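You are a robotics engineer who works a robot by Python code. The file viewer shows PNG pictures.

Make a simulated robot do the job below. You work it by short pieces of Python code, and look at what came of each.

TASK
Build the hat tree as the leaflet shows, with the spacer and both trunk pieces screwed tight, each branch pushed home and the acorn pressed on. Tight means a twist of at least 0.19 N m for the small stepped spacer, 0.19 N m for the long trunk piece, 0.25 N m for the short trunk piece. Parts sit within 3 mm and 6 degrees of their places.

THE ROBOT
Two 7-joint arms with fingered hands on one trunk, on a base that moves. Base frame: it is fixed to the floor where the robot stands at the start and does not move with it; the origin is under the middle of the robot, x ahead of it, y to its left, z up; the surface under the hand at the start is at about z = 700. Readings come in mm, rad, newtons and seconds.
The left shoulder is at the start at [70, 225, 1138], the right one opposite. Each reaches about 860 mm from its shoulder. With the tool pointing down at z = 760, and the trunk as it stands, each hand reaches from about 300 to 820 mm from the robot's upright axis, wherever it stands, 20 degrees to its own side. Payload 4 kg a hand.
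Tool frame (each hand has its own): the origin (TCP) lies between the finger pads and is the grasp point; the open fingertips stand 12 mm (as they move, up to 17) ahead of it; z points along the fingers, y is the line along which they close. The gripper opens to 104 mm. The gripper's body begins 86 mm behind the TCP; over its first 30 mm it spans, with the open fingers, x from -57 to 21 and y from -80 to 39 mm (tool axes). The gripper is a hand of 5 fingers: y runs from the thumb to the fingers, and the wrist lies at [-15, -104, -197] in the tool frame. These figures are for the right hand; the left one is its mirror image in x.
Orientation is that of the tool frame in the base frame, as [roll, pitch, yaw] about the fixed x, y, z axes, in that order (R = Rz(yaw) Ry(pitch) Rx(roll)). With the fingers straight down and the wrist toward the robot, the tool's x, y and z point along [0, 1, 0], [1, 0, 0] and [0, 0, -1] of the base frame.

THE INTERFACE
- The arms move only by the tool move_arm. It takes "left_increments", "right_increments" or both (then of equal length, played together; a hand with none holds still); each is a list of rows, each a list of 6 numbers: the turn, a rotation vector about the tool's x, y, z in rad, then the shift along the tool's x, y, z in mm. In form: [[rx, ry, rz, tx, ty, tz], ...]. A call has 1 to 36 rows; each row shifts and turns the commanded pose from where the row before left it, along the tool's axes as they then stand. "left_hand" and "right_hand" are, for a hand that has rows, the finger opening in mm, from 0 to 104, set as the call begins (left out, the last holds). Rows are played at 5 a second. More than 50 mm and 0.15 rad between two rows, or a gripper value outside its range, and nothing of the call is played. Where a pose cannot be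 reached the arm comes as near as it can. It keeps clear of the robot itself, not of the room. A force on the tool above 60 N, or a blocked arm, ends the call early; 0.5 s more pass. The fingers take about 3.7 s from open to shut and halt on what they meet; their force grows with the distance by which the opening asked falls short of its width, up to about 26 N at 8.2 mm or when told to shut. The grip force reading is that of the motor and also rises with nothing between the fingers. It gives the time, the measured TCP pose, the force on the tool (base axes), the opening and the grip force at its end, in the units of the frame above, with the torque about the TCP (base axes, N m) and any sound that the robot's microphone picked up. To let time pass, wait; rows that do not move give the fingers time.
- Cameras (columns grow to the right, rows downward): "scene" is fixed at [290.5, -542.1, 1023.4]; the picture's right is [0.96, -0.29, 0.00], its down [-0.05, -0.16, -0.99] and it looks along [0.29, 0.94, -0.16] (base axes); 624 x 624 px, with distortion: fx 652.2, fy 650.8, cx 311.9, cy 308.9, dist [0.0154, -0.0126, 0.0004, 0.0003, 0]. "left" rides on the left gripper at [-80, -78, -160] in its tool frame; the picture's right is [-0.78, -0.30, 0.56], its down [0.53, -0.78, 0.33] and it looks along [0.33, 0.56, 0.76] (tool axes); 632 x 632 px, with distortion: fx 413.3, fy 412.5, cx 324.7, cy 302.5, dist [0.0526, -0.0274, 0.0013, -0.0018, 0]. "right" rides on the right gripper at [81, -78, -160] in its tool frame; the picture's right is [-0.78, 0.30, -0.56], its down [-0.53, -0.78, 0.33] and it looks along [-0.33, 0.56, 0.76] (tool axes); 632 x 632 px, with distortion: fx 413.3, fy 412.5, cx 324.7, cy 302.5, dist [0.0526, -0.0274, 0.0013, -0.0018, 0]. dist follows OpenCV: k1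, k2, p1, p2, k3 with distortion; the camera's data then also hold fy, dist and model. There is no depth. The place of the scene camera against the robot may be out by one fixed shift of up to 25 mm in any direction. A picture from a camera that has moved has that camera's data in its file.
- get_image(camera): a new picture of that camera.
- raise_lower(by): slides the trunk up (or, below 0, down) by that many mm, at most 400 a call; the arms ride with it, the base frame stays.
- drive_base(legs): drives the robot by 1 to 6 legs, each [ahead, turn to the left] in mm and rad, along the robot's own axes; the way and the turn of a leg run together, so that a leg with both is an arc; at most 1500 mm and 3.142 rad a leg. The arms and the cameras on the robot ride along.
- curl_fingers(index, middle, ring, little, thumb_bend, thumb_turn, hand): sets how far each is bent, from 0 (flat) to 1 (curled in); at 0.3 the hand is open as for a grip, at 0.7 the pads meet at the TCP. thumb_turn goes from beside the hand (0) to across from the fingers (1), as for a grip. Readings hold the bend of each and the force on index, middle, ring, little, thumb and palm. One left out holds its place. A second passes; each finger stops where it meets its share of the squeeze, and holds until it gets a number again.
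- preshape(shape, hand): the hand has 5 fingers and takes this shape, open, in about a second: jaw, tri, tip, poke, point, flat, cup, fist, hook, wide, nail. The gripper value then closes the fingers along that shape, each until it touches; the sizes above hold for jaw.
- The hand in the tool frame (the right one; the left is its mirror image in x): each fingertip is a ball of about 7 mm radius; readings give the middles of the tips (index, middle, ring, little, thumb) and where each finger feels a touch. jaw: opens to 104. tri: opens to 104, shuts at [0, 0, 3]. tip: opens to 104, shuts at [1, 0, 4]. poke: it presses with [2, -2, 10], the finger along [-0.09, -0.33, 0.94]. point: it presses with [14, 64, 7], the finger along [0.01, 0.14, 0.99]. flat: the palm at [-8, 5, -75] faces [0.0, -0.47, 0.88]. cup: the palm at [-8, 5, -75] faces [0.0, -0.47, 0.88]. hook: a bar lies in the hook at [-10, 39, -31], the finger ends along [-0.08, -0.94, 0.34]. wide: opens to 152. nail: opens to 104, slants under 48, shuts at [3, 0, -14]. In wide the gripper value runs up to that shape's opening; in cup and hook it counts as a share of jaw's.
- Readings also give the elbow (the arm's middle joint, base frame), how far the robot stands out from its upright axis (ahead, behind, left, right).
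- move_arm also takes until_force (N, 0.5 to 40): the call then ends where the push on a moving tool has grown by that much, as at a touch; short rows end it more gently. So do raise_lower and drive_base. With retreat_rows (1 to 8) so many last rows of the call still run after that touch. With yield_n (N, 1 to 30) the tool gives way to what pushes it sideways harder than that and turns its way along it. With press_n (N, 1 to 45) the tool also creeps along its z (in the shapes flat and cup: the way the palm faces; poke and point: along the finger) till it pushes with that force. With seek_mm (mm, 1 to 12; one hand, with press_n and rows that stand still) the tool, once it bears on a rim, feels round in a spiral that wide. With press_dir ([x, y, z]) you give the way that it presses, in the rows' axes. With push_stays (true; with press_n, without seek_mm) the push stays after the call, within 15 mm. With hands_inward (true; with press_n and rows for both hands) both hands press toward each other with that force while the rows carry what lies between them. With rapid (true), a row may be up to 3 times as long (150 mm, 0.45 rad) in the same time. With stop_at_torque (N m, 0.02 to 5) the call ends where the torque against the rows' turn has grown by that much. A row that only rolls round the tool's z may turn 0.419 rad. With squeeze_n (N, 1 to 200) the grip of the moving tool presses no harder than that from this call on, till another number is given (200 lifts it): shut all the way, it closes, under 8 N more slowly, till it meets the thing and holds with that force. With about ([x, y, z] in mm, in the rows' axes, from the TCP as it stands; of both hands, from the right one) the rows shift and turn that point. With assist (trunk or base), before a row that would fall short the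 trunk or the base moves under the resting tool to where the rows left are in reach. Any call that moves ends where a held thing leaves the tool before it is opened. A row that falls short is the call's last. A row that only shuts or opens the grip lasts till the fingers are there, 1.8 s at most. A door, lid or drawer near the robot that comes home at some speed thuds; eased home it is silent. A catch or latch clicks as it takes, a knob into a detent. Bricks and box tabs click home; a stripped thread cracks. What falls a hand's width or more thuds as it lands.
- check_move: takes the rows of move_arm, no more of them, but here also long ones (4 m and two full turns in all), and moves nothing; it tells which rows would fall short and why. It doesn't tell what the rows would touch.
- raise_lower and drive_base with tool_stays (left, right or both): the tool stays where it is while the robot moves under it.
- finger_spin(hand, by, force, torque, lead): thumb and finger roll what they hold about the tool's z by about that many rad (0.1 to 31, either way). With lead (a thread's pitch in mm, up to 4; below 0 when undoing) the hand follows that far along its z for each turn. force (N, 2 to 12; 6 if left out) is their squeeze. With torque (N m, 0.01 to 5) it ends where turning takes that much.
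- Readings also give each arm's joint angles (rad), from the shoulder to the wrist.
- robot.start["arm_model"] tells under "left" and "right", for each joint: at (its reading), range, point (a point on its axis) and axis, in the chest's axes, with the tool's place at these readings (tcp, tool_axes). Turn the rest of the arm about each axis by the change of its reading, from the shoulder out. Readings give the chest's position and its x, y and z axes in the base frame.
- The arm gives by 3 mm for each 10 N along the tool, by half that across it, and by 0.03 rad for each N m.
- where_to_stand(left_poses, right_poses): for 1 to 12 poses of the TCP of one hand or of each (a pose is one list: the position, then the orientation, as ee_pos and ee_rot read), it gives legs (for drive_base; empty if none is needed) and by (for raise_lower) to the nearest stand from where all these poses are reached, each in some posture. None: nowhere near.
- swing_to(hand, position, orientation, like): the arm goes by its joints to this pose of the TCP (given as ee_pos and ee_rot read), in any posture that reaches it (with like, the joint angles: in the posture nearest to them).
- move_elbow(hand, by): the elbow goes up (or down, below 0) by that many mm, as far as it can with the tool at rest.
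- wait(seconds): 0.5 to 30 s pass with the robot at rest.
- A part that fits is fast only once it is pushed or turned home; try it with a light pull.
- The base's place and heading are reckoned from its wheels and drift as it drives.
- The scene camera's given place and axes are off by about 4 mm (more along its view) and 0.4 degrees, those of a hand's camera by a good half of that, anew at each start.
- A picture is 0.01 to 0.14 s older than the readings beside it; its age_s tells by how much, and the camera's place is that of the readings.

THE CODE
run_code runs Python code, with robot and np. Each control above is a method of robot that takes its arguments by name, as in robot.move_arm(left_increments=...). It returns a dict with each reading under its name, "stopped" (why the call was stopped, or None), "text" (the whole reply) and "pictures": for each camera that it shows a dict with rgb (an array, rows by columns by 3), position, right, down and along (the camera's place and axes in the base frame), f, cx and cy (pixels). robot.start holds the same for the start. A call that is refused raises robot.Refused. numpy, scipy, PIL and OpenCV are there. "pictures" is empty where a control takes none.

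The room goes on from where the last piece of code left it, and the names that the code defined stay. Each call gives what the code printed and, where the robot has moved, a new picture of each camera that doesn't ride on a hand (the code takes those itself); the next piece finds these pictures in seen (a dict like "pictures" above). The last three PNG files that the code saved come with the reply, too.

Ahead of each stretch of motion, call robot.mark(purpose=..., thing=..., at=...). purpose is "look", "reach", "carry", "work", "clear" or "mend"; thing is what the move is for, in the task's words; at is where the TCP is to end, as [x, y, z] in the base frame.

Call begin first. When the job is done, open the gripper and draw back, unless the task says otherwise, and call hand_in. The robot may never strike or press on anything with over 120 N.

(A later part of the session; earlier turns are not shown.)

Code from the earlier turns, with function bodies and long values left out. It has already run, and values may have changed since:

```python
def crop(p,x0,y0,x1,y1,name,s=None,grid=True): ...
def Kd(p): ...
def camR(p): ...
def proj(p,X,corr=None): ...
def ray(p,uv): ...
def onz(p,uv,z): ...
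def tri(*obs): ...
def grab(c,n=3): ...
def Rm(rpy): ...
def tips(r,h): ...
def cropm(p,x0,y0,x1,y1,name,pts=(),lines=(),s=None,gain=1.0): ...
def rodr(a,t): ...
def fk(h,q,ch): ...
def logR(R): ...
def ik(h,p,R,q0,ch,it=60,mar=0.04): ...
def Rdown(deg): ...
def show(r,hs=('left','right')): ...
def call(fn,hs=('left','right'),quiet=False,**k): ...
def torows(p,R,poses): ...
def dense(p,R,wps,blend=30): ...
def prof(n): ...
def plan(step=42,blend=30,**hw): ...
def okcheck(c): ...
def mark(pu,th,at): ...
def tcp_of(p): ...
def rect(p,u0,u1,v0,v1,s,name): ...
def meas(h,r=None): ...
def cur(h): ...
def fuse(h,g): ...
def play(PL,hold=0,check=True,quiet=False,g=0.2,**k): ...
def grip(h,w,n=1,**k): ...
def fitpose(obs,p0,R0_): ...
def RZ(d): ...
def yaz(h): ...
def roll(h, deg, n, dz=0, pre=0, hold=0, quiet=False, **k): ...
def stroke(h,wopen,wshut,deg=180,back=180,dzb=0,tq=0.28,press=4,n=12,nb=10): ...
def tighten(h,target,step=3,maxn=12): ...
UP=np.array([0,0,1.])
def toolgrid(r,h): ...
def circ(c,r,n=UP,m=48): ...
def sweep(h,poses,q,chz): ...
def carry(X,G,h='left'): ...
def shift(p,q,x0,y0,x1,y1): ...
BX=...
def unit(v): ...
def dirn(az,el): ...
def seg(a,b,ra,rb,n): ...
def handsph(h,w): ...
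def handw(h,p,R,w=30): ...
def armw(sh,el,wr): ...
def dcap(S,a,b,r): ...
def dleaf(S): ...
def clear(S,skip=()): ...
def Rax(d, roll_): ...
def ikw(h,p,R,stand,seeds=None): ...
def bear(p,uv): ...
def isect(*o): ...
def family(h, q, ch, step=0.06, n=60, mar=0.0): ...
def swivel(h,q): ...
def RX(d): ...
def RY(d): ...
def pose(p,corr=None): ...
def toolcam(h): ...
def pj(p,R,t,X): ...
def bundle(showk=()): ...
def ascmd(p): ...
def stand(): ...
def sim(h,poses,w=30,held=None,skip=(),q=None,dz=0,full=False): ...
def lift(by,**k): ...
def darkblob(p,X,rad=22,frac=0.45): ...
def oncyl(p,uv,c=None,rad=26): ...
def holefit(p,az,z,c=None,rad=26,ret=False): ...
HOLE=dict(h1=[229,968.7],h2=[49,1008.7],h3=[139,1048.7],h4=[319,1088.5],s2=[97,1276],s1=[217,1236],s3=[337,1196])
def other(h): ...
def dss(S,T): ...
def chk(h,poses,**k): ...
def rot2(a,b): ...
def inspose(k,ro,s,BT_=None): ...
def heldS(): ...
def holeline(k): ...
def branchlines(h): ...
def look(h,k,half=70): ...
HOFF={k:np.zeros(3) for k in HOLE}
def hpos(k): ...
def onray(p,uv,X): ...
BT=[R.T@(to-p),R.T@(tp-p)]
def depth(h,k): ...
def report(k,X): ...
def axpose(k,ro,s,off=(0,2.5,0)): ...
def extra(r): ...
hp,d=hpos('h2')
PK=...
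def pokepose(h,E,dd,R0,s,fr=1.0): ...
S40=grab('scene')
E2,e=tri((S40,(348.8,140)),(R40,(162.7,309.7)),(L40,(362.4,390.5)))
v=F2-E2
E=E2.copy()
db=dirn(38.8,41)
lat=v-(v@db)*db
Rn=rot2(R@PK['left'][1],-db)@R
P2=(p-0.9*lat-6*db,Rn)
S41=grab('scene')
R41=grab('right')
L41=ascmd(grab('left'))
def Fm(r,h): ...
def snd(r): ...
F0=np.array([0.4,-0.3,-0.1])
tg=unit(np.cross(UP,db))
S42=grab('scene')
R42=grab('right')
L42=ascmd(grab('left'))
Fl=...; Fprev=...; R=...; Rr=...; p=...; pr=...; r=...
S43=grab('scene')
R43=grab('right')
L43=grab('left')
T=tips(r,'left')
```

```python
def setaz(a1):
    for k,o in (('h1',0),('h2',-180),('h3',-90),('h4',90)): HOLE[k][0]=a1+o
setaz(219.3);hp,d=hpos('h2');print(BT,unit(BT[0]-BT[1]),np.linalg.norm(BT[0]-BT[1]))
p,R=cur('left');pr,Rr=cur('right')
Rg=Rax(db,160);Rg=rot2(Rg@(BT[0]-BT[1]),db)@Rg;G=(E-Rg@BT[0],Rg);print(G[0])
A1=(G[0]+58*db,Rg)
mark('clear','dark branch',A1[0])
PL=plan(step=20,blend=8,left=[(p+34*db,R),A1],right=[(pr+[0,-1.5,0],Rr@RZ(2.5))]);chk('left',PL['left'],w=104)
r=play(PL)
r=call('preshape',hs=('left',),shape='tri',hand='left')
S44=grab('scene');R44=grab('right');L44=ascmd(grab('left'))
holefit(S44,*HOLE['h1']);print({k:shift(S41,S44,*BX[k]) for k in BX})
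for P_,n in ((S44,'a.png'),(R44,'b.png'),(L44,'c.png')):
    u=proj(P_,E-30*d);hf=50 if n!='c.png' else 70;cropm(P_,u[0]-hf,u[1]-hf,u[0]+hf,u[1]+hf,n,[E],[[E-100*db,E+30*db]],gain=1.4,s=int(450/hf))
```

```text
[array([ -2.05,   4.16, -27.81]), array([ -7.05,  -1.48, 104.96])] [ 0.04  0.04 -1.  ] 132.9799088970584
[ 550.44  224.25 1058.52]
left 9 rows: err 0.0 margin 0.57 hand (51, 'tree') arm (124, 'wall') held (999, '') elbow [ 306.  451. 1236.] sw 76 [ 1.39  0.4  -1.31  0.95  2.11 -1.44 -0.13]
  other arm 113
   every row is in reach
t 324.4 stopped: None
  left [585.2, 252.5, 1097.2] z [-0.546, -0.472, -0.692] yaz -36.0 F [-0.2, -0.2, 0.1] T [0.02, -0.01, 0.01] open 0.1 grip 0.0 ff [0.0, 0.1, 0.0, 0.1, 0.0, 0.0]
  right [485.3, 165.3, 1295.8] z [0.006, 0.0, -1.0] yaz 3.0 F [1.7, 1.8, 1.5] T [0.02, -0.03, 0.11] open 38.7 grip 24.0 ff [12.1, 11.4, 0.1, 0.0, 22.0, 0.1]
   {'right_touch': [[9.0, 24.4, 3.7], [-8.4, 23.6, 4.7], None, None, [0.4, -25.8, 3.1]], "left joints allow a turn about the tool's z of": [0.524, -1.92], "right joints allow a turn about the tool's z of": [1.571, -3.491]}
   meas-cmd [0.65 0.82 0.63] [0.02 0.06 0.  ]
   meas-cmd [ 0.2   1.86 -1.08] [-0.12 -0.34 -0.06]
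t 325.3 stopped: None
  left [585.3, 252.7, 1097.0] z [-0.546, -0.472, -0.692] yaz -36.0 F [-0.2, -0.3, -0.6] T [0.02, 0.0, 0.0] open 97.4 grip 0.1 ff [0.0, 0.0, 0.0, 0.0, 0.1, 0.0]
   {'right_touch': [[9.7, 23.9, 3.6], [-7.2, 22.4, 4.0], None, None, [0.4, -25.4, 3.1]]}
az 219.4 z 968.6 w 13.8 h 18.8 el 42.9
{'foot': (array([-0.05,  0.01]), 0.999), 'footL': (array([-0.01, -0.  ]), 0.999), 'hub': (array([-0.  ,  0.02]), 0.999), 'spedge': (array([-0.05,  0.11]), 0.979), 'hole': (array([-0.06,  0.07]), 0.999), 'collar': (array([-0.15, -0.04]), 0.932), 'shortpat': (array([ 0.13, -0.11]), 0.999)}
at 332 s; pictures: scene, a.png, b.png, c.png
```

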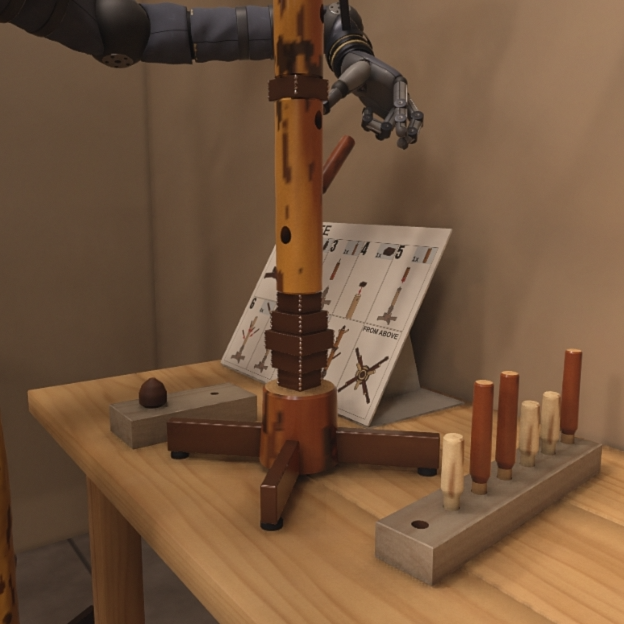

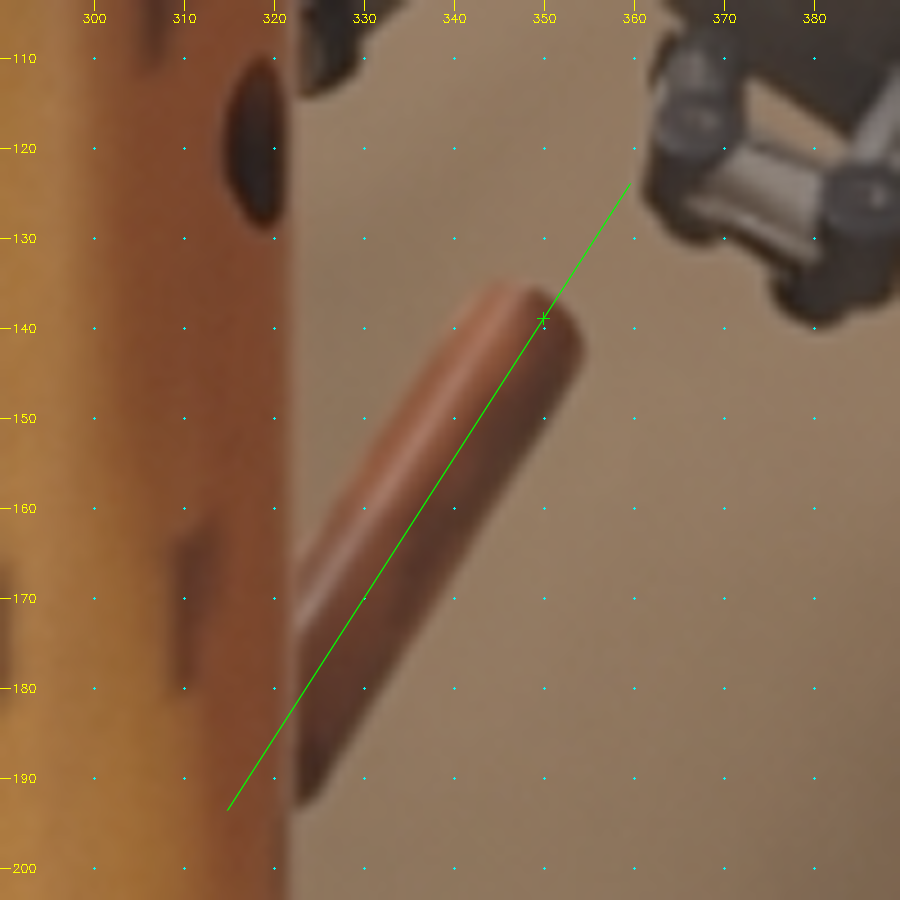

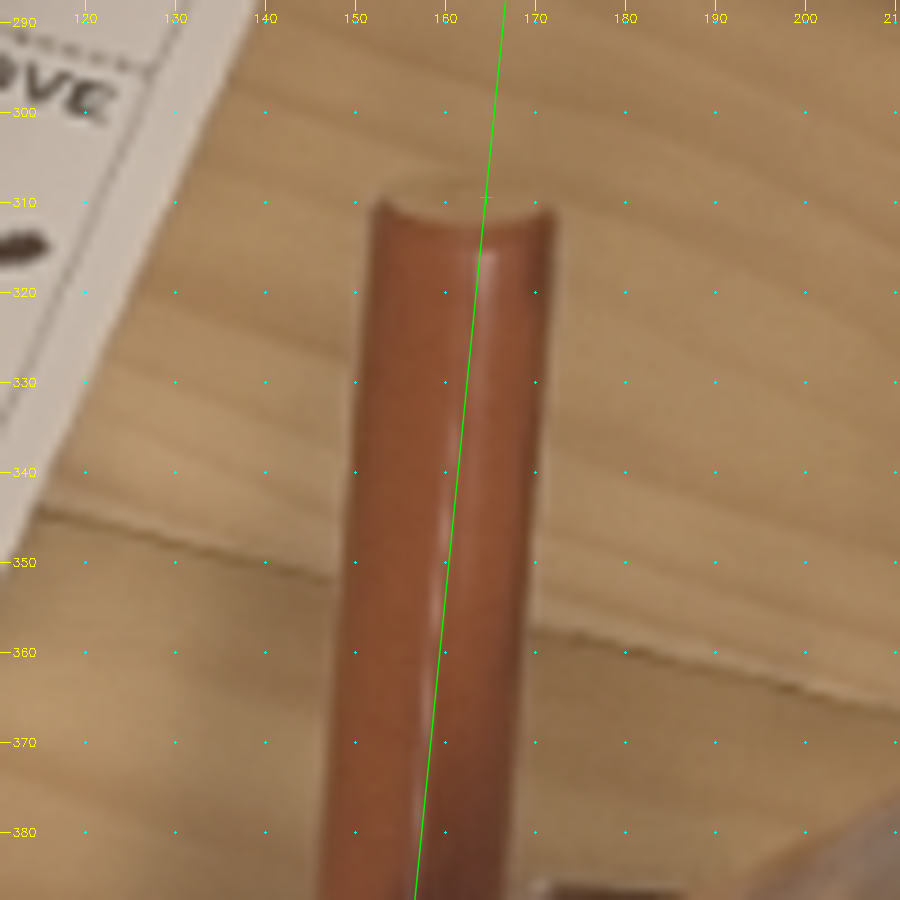

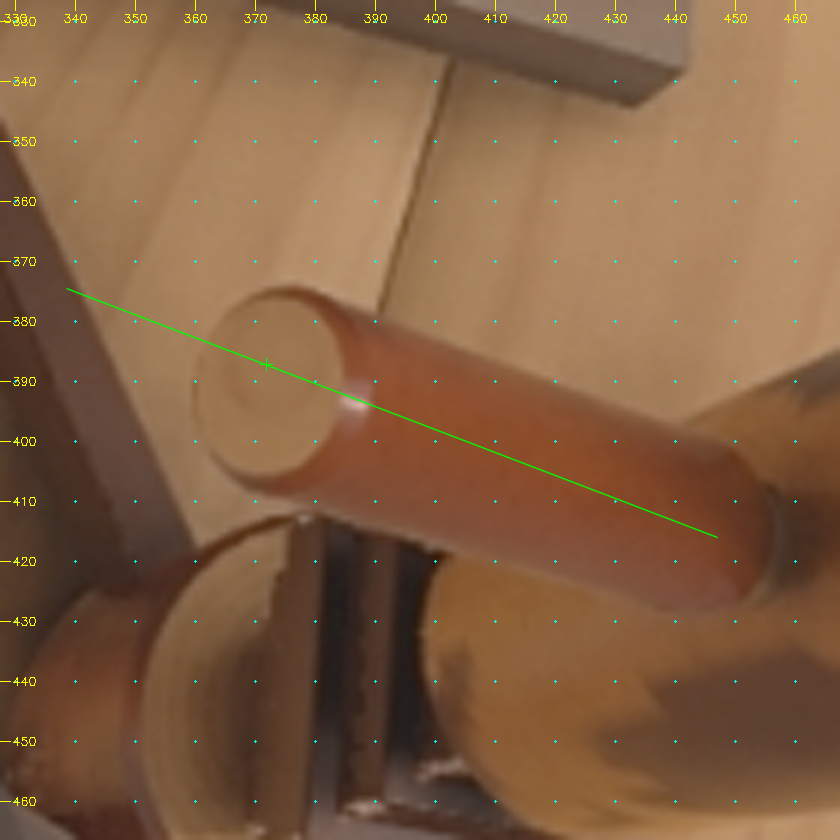

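```python
E3,e=tri((S44,(348.6,140)),(R44,(162.4,309.6)),(L44,(372.6,391)));print(E3,e);report('h2',E3);E=E3
db=dirn(39.3,41)
Rg=Rax(db,160);Rg=rot2(Rg@(BT[0]-BT[1]),db)@Rg;G=(E-Rg@BT[0],Rg)
mark('reach','dark branch',G[0])
r=play(plan(step=8,left=[G]),left_hand=30)
T=tips(r,'left');print([np.round(np.linalg.norm(np.cross(t-E,db)),1) for t in T])
F0=Fm(r,'left')
r=grip('left',3,n=4)
print(Fm(r,'left'),r['left_fingertips'],r['right_wrist_torque'])
S45=grab('scene');L45=ascmd(grab('left'));print(shift(S44,S45,322,160,345,200),shift(S44,S45,*BX['hole']))
cropm(L45,270,320,480,470,'a.png',[],branchlines('left')+[holeline('h2')],gain=1.4)
```

```text
[ 566.89  234.76 1077.44] [[-0.2, -0.4], [-0.0, 0.5], [-0.3, -0.1]]
h2 len 105.9 el 40.5 az 40.0 radial 106.6
t 335.8 stopped: None
  left [548.5, 224.6, 1057.7] z [-0.546, -0.472, -0.692] yaz -36.0 F [0.5, -0.4, -0.5] T [-0.02, -0.02, -0.05] open 31.5 grip 0.1 ff [0.1, 0.0, 0.0, 0.0, 0.0, 0.1]
   {'right_touch': [[9.3, 24.1, 4.3], [-8.6, 22.7, 3.8], None, None, [0.4, -26.4, 2.9]], "left joints allow a turn about the tool's z of": [1.047, -2.269]}
   meas-cmd [-0.63 -0.61 -0.03] [ 0.02  0.06 -0.5 ]
[np.float64(19.8), np.float64(22.2), np.float64(27.7), np.float64(38.5), np.float64(25.9)]
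t 338.1 stopped: None
  left [548.8, 224.5, 1057.6] z [-0.542, -0.475, -0.693] yaz -35.7 F [0.4, -0.5, -0.2] T [0.0, -0.01, 0.01] open 11.5 grip 17.7 ff [11.9, 10.0, 0.0, 0.1, 13.7, 0.0]
   {'left_mean force': [0.42, 0.06, 0.0], 'left_touch': [[-7.3, 9.9, 4.4], [3.8, 5.9, 6.2], None, None, [-1.6, -7.0, 2.1]], 'right_mean force': [1.86, 1.04, 1.19], 'right_touch': [[9.2, 24.1, 3.2], [-7.5, 23.2, 4.1], None, None, [-0.5, -26.0, 2.8]], "left joints allow a turn about the tool's z of": [1.047, -2.269]}
   meas-cmd [-0.21 -0.59 -0.12] [-0.05 -0.1  -0.18]
[0.42 0.06 0.  ] [[-9.4, 13.7, 4.3], [8.6, 8.6, 2.2], [23.9, -6.0, -65.1], [37.6, -6.1, -70.6], [-0.9, -11.7, 1.9]] [0.02, -0.04, 0.15]
(array([-2.02,  1.79]), 0.869) (array([-0.03, -0.02]), 1.0)
at 338 s; pictures: scene, a.png
```

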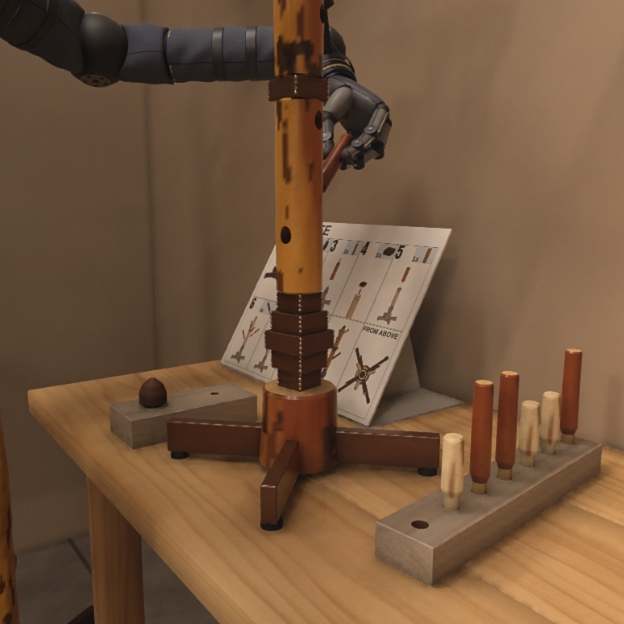

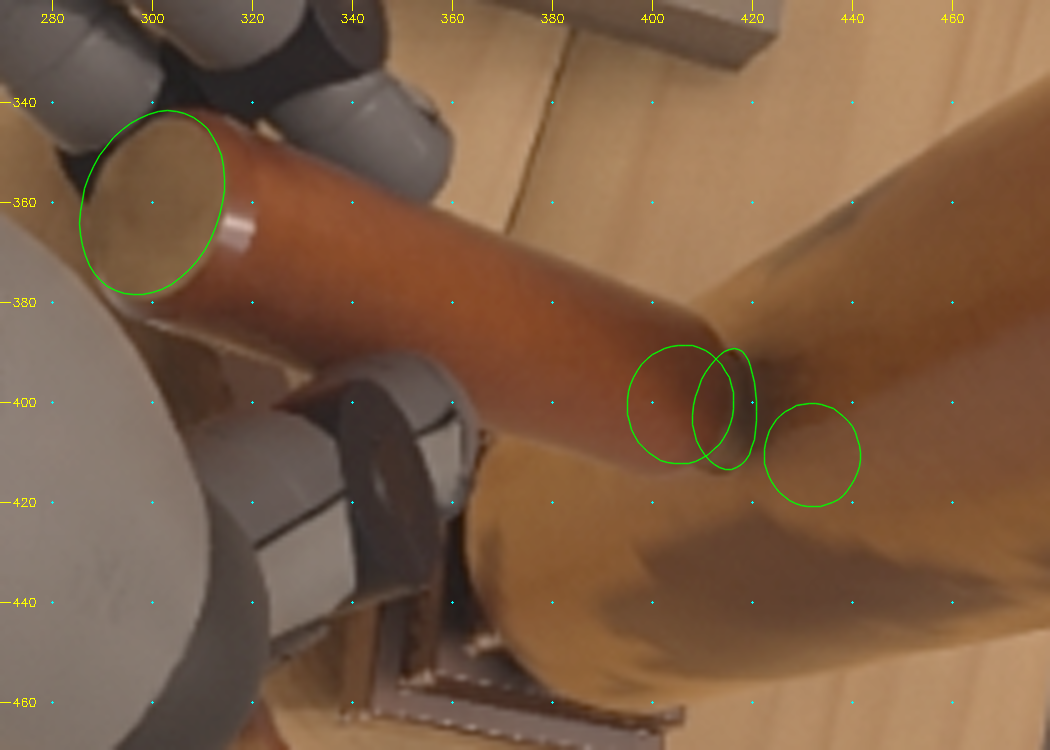

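```python
F0=Fm(r,'left');p,R=cur('left');GI=(p.copy(),R.copy());hp,d=hpos('h2')
mark('work','dark branch',p+4*d)
for s in (2.5,5):
    r=play({'left':[(p+s*d,R)]},hold=3,check=False,quiet=True,g=0);F=Fm(r,'left')-F0
    print(s,'Fa %.1f'%(F@d),F-(F@d)*d,(meas('left')[0]-p)@d,snd(r),r['right_wrist_torque'][2])
    if F@d<-3: break
S46=grab('scene');L46=ascmd(grab('left'))
cropm(L46,270,320,480,470,'a.png',[],branchlines('left')+[holeline('h2')],gain=1.4)
cropm(S45,300,110,400,210,'b.png',gain=1.4,s=8);cropm(S46,300,110,400,210,'c.png',gain=1.4,s=8)
```

```text
2.5 Fa -0.8 [-0.05 -0.27  0.23] 1.5539728077477128 [] 0.15
5 Fa -0.6 [ 0.28 -0.12 -0.16] 5.13426056578056 [] 0.14
at 340 s; pictures: scene, a.png, b.png, c.png
```

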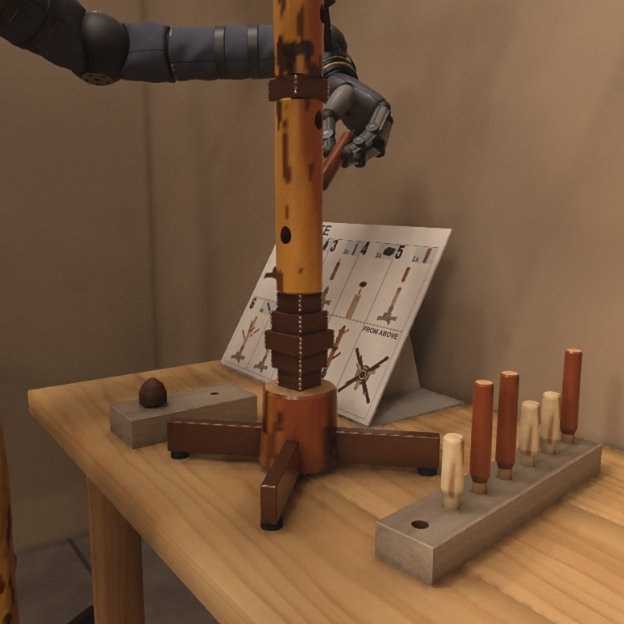

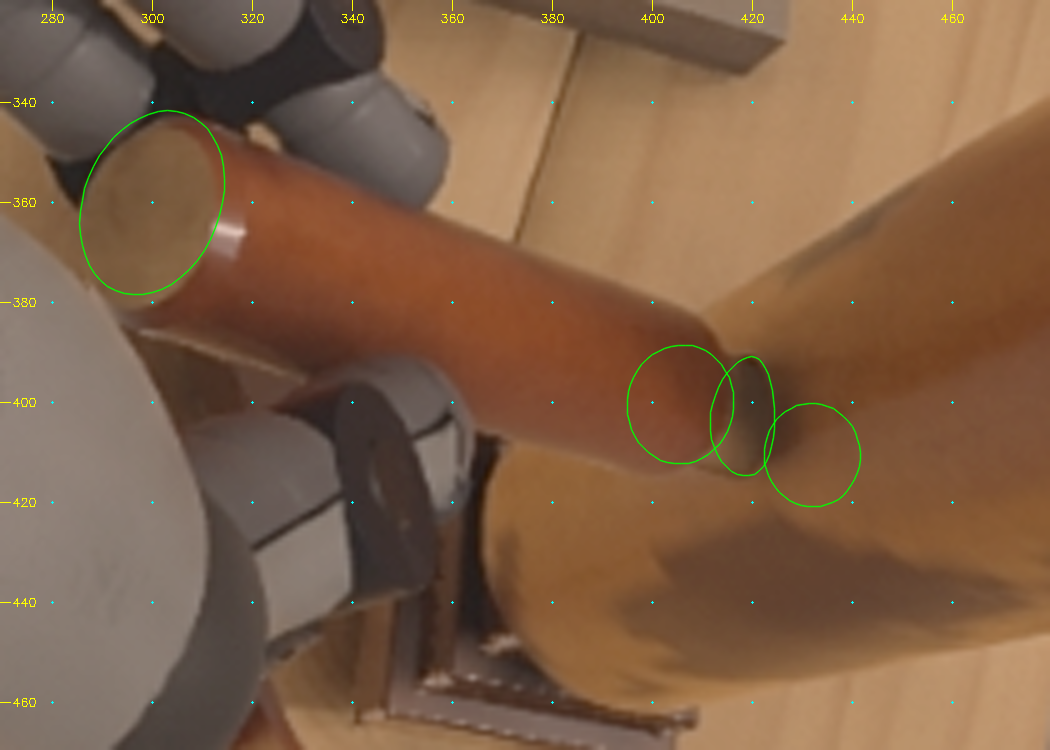

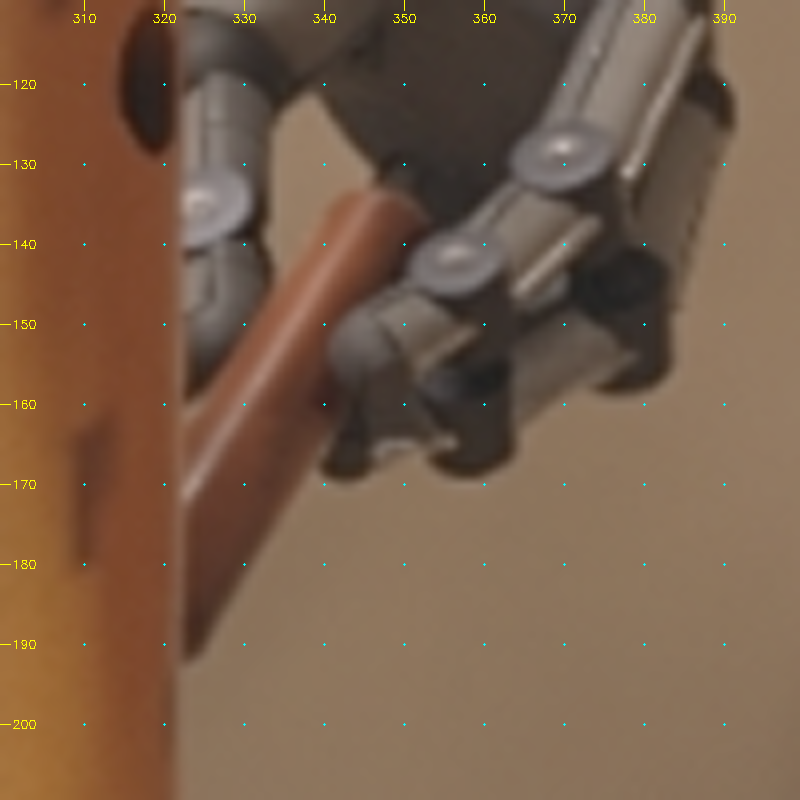

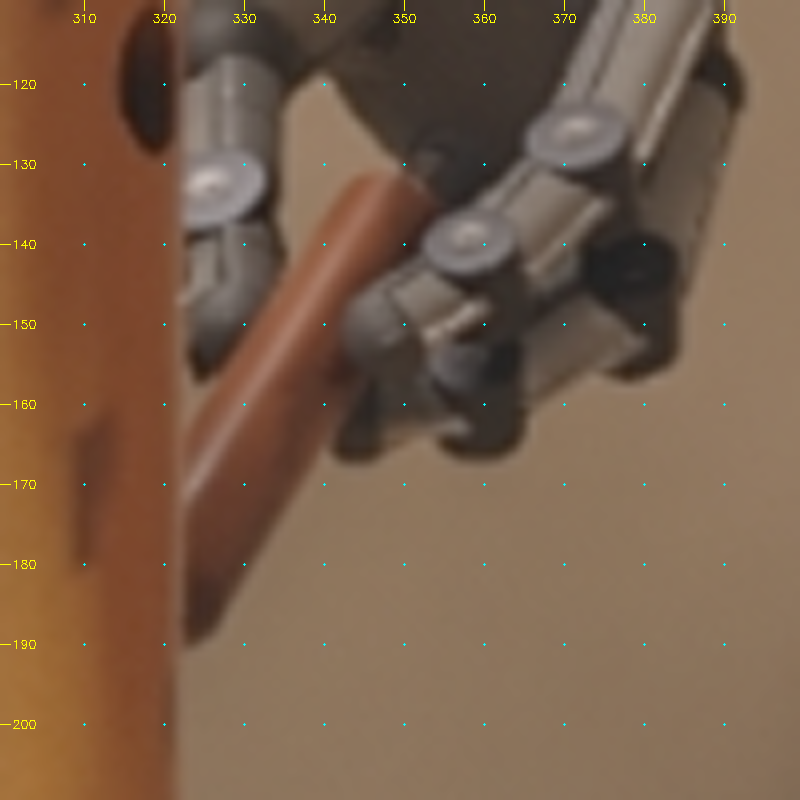

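```python
p,R=GI
mark('work','dark branch',p+47*d)
r=play(plan(step=9,left=[(p+47*d,R)]),g=0)
Ph,Pg,Ps=look('left','h2')
```

```text
t 341.4 stopped: None
  left [576.2, 246.2, 1090.5] z [-0.545, -0.473, -0.692] yaz -35.9 F [0.4, -0.2, -1.1] T [-0.02, 0.0, 0.01] open 11.6 grip 18.1 ff [11.8, 7.0, 0.0, 0.1, 14.9, 0.0]
   {'left_touch': [[-6.5, 10.4, 4.1], [5.6, 6.6, 3.6], None, None, [-0.2, -6.9, 1.9]], 'right_touch': [[7.4, 24.5, 3.5], [-7.1, 23.4, 2.8], None, None, [-0.2, -25.9, 2.7]], "left joints allow a turn about the tool's z of": [0.698, -2.094]}
   meas-cmd [ 0.16 -1.01  1.33] [ 0.02  0.05 -0.28]
at 341 s; pictures: scene, a.png, b.png, c.png
```

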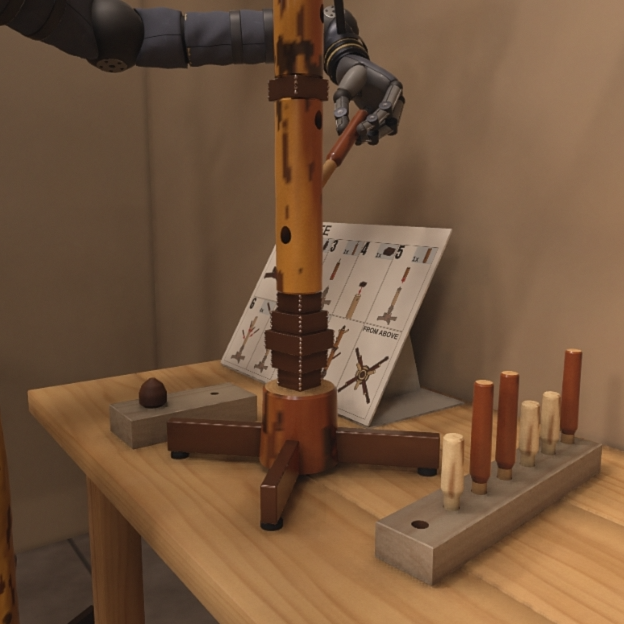

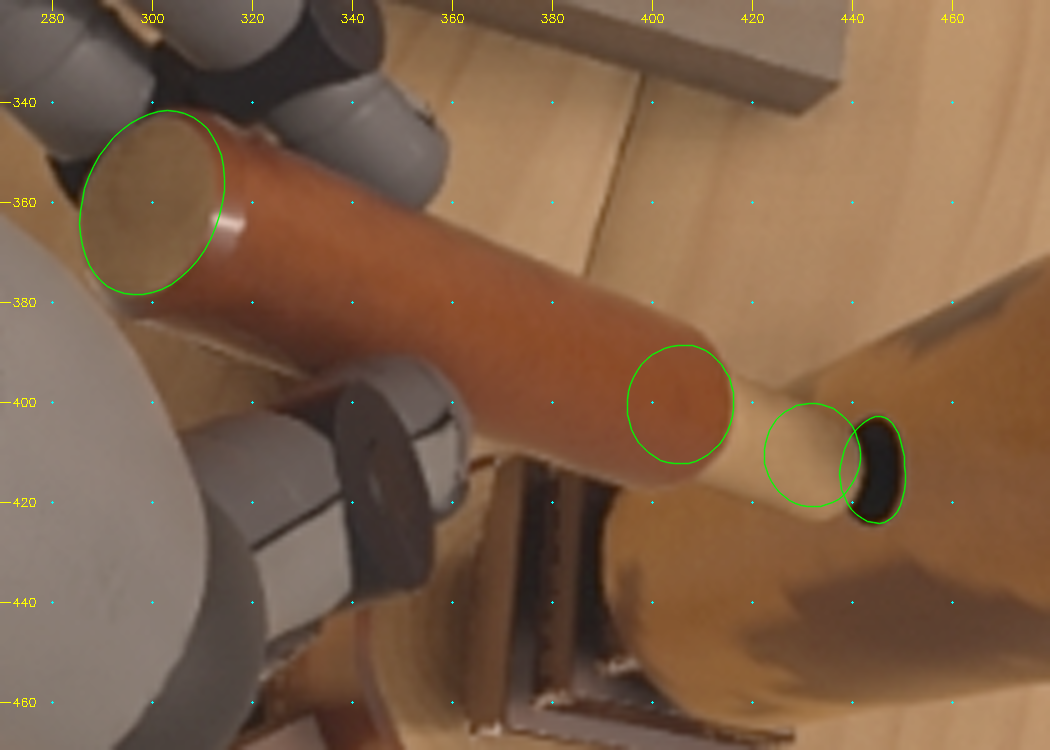

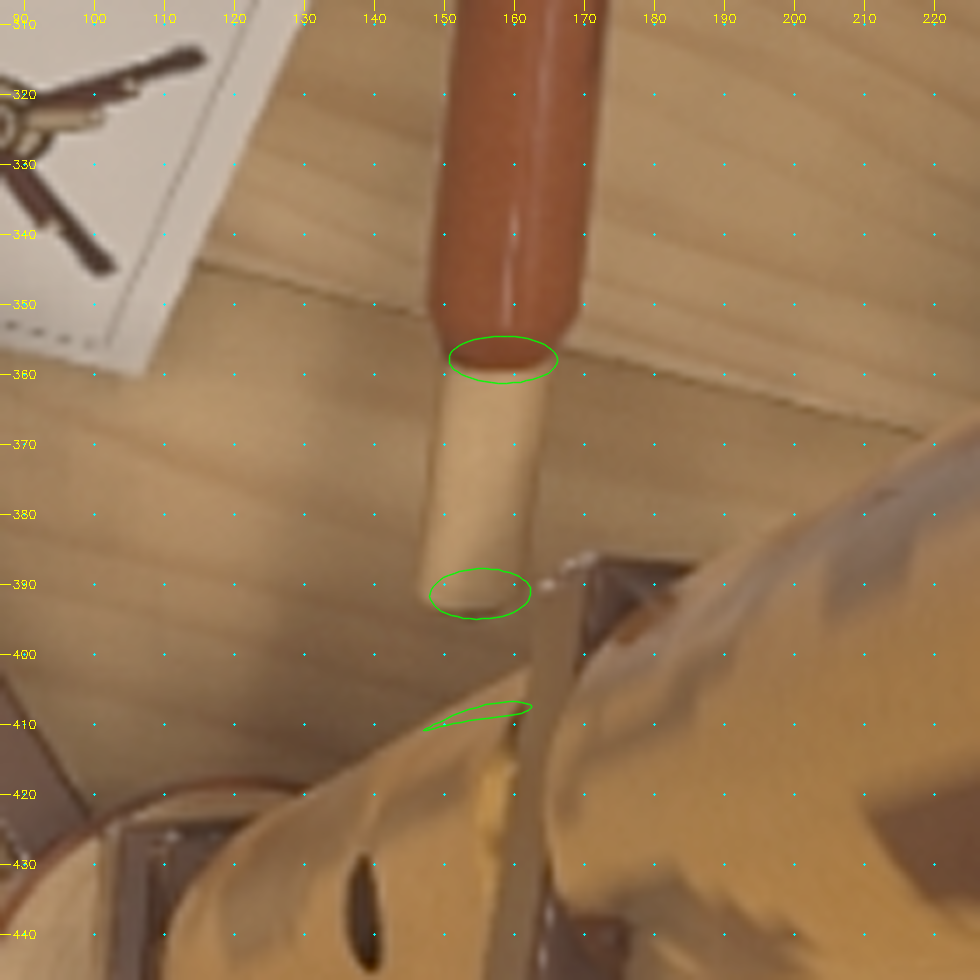

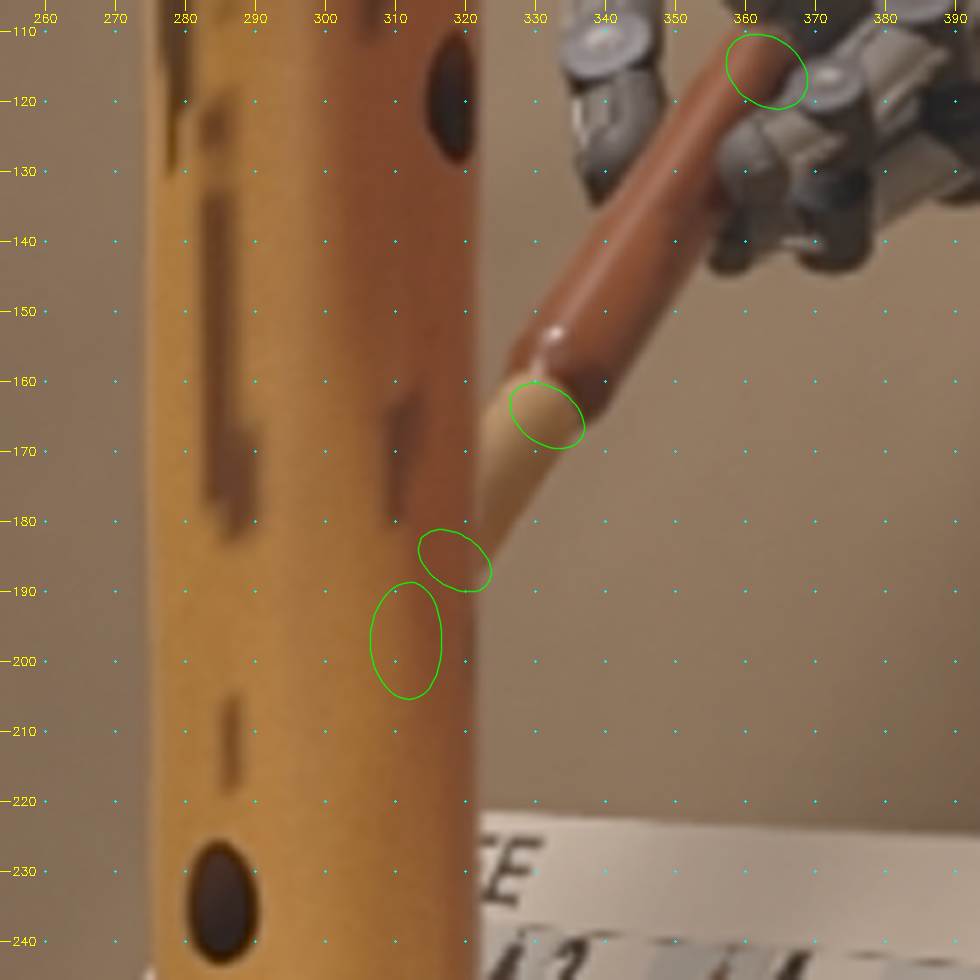

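```python
tg=unit(np.cross(UP,d));p,R=cur('left');tip=p+R@BT[1];v=tip-hp;print(v@d,v-(v@d)*d)
HOFF['h2']=-0.5*tg
F0=np.array([0.3,-0.2,-0.7])
mark('work','dark branch',inspose('h2',160,-28)[0])
r=play({'left':[inspose('h2',160,s) for s in list(np.arange(16,-22,-3.))]},hold=2,check=False,quiet=True,g=0,until_force=6);print(r['stopped'],snd(r));s=depth('left','h2')
if not r['stopped']:
    for s in (-24,-27,-30,-32.5,-34.5,-36):
        r=play({'left':[inspose('h2',160,s)]},hold=2,check=False,quiet=True,g=0);depth('left','h2')
        if (Fm(r,'left')-F0)@d>7.5: break
L47=ascmd(grab('left'));cropm(L47,270,320,480,470,'a.png',[],branchlines('left')+[holeline('h2')],gain=1.4)
```

```text
19.796223069624723 [-0.49  1.02 -0.3 ]
None []
  tip s -21.1 lat [ 0.1  -1.18  0.74] F along -0.0 F lat [-0.39  0.27  0.15] []
  tip s -24.4 lat [-0.25  0.61 -0.22] F along -0.2 F lat [ 0.07  0.02 -0.07] []
  tip s -27.3 lat [ 0.52 -1.11  0.33] F along -0.0 F lat [ 0.36  0.11 -0.39] []
  tip s -28.7 lat [ 0.15 -0.79  0.43] F along 3.5 F lat [ 0.57 -0.04 -0.46] []
  tip s -29.4 lat [ 0.15 -1.67  1.05] F along 7.1 F lat [-0.14 -0.13  0.21] []
at 348 s; pictures: scene, a.png
```

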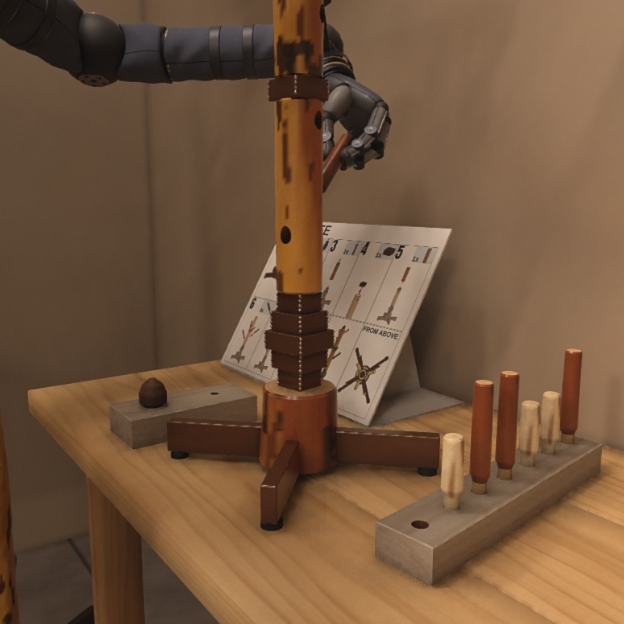

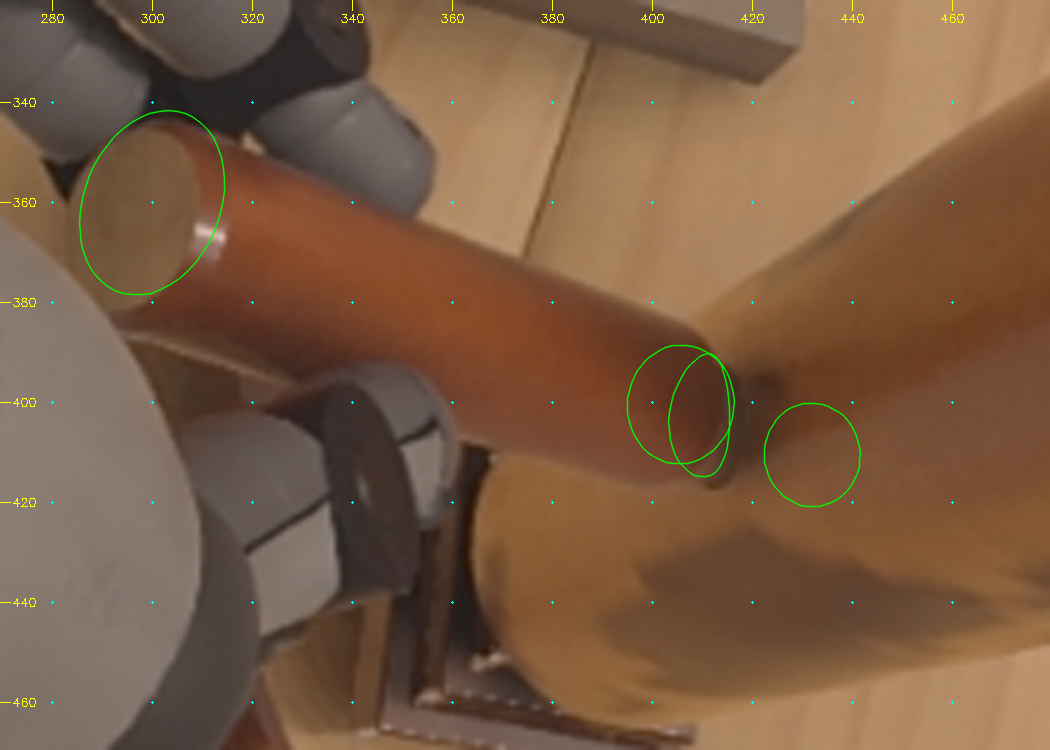

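```python
for s in (-35.5,-27,-23.5):
    r=play({'left':[inspose('h2',160,s)]},hold=3,check=False,quiet=True,g=0);depth('left','h2');print(snd(r),extra(r).keys())
S48=grab('scene');L48=ascmd(grab('left'));cropm(L48,270,320,480,470,'a.png',[],branchlines('left')+[holeline('h2')],gain=1.4)
```

```text
tip s -29.7 lat [ 0.5  -2.03  1.  ] F along 11.5 F lat [ 0.54 -0.17 -0.34] []
[] dict_keys([])
  tip s -26.6 lat [-1.3  -0.57  1.52] F along 0.1 F lat [ 0.3   0.07 -0.3 ] []
[] dict_keys([])
  tip s -23.6 lat [-0.45 -0.39  0.66] F along -0.1 F lat [ 0.24 -0.29 -0.  ] []
[] dict_keys([])
at 351 s; pictures: scene, a.png
```

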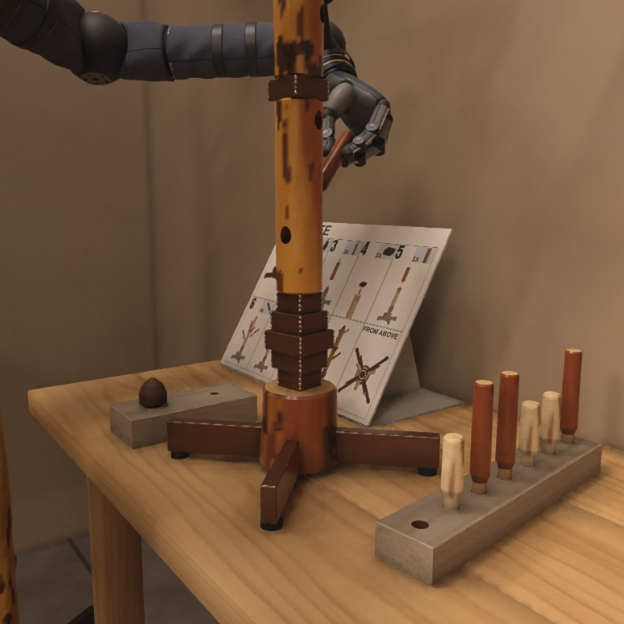

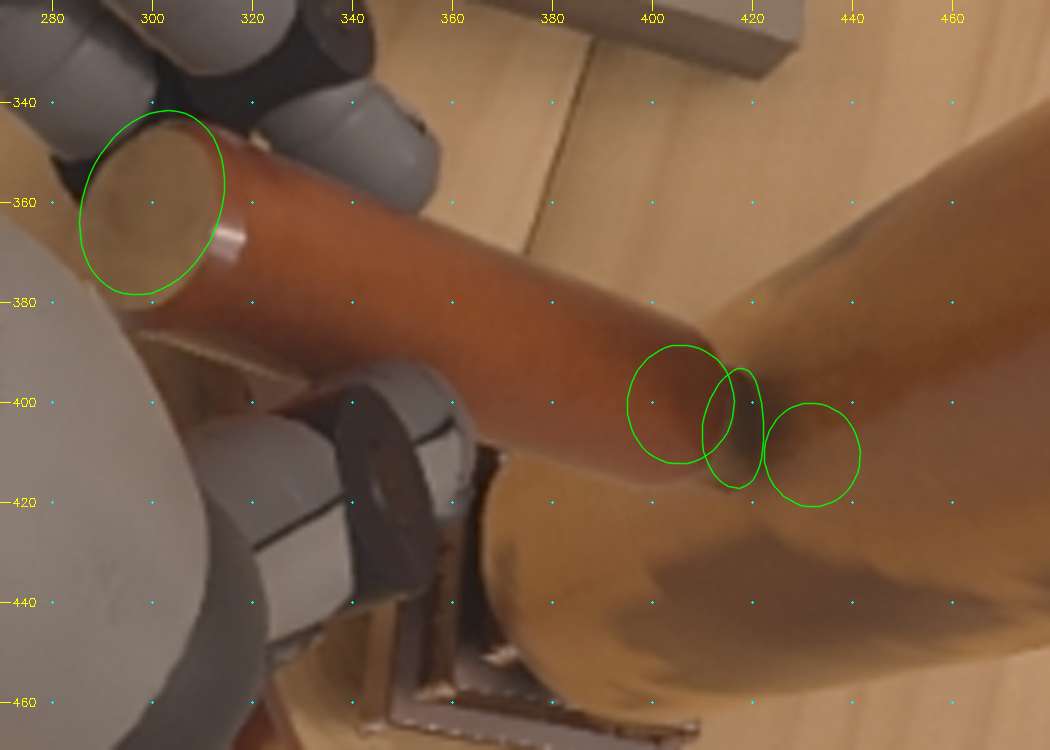

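```python
HOFF['h2']=-0.9*tg
mark('work','dark branch',inspose('h2',160,18)[0])
r=play(plan(step=12,left=[inspose('h2',160,18)]),g=0)
Ph,Pg,Ps=look('left','h2')
```

```text
t 351.9 stopped: None
  left [573.0, 242.5, 1090.5] z [-0.534, -0.469, -0.704] yaz -35.4 F [0.6, -0.5, 0.8] T [-0.01, -0.01, 0.03] open 11.1 grip 18.7 ff [13.1, 6.7, 0.0, 0.1, 14.0, 0.1]
   {'left_touch': [[-6.5, 9.5, 4.3], [5.1, 6.3, 2.7], None, None, [-1.0, -8.6, 1.6]], 'right_touch': [[9.7, 23.0, 3.5], [-7.1, 23.6, 2.9], None, None, [1.5, -26.2, 3.2]], "left joints allow a turn about the tool's z of": [0.698, -2.094]}
   meas-cmd [-2.03 -1.5   0.83] [-0.03  0.14 -0.16]
at 352 s; pictures: scene, a.png, b.png, c.png
```

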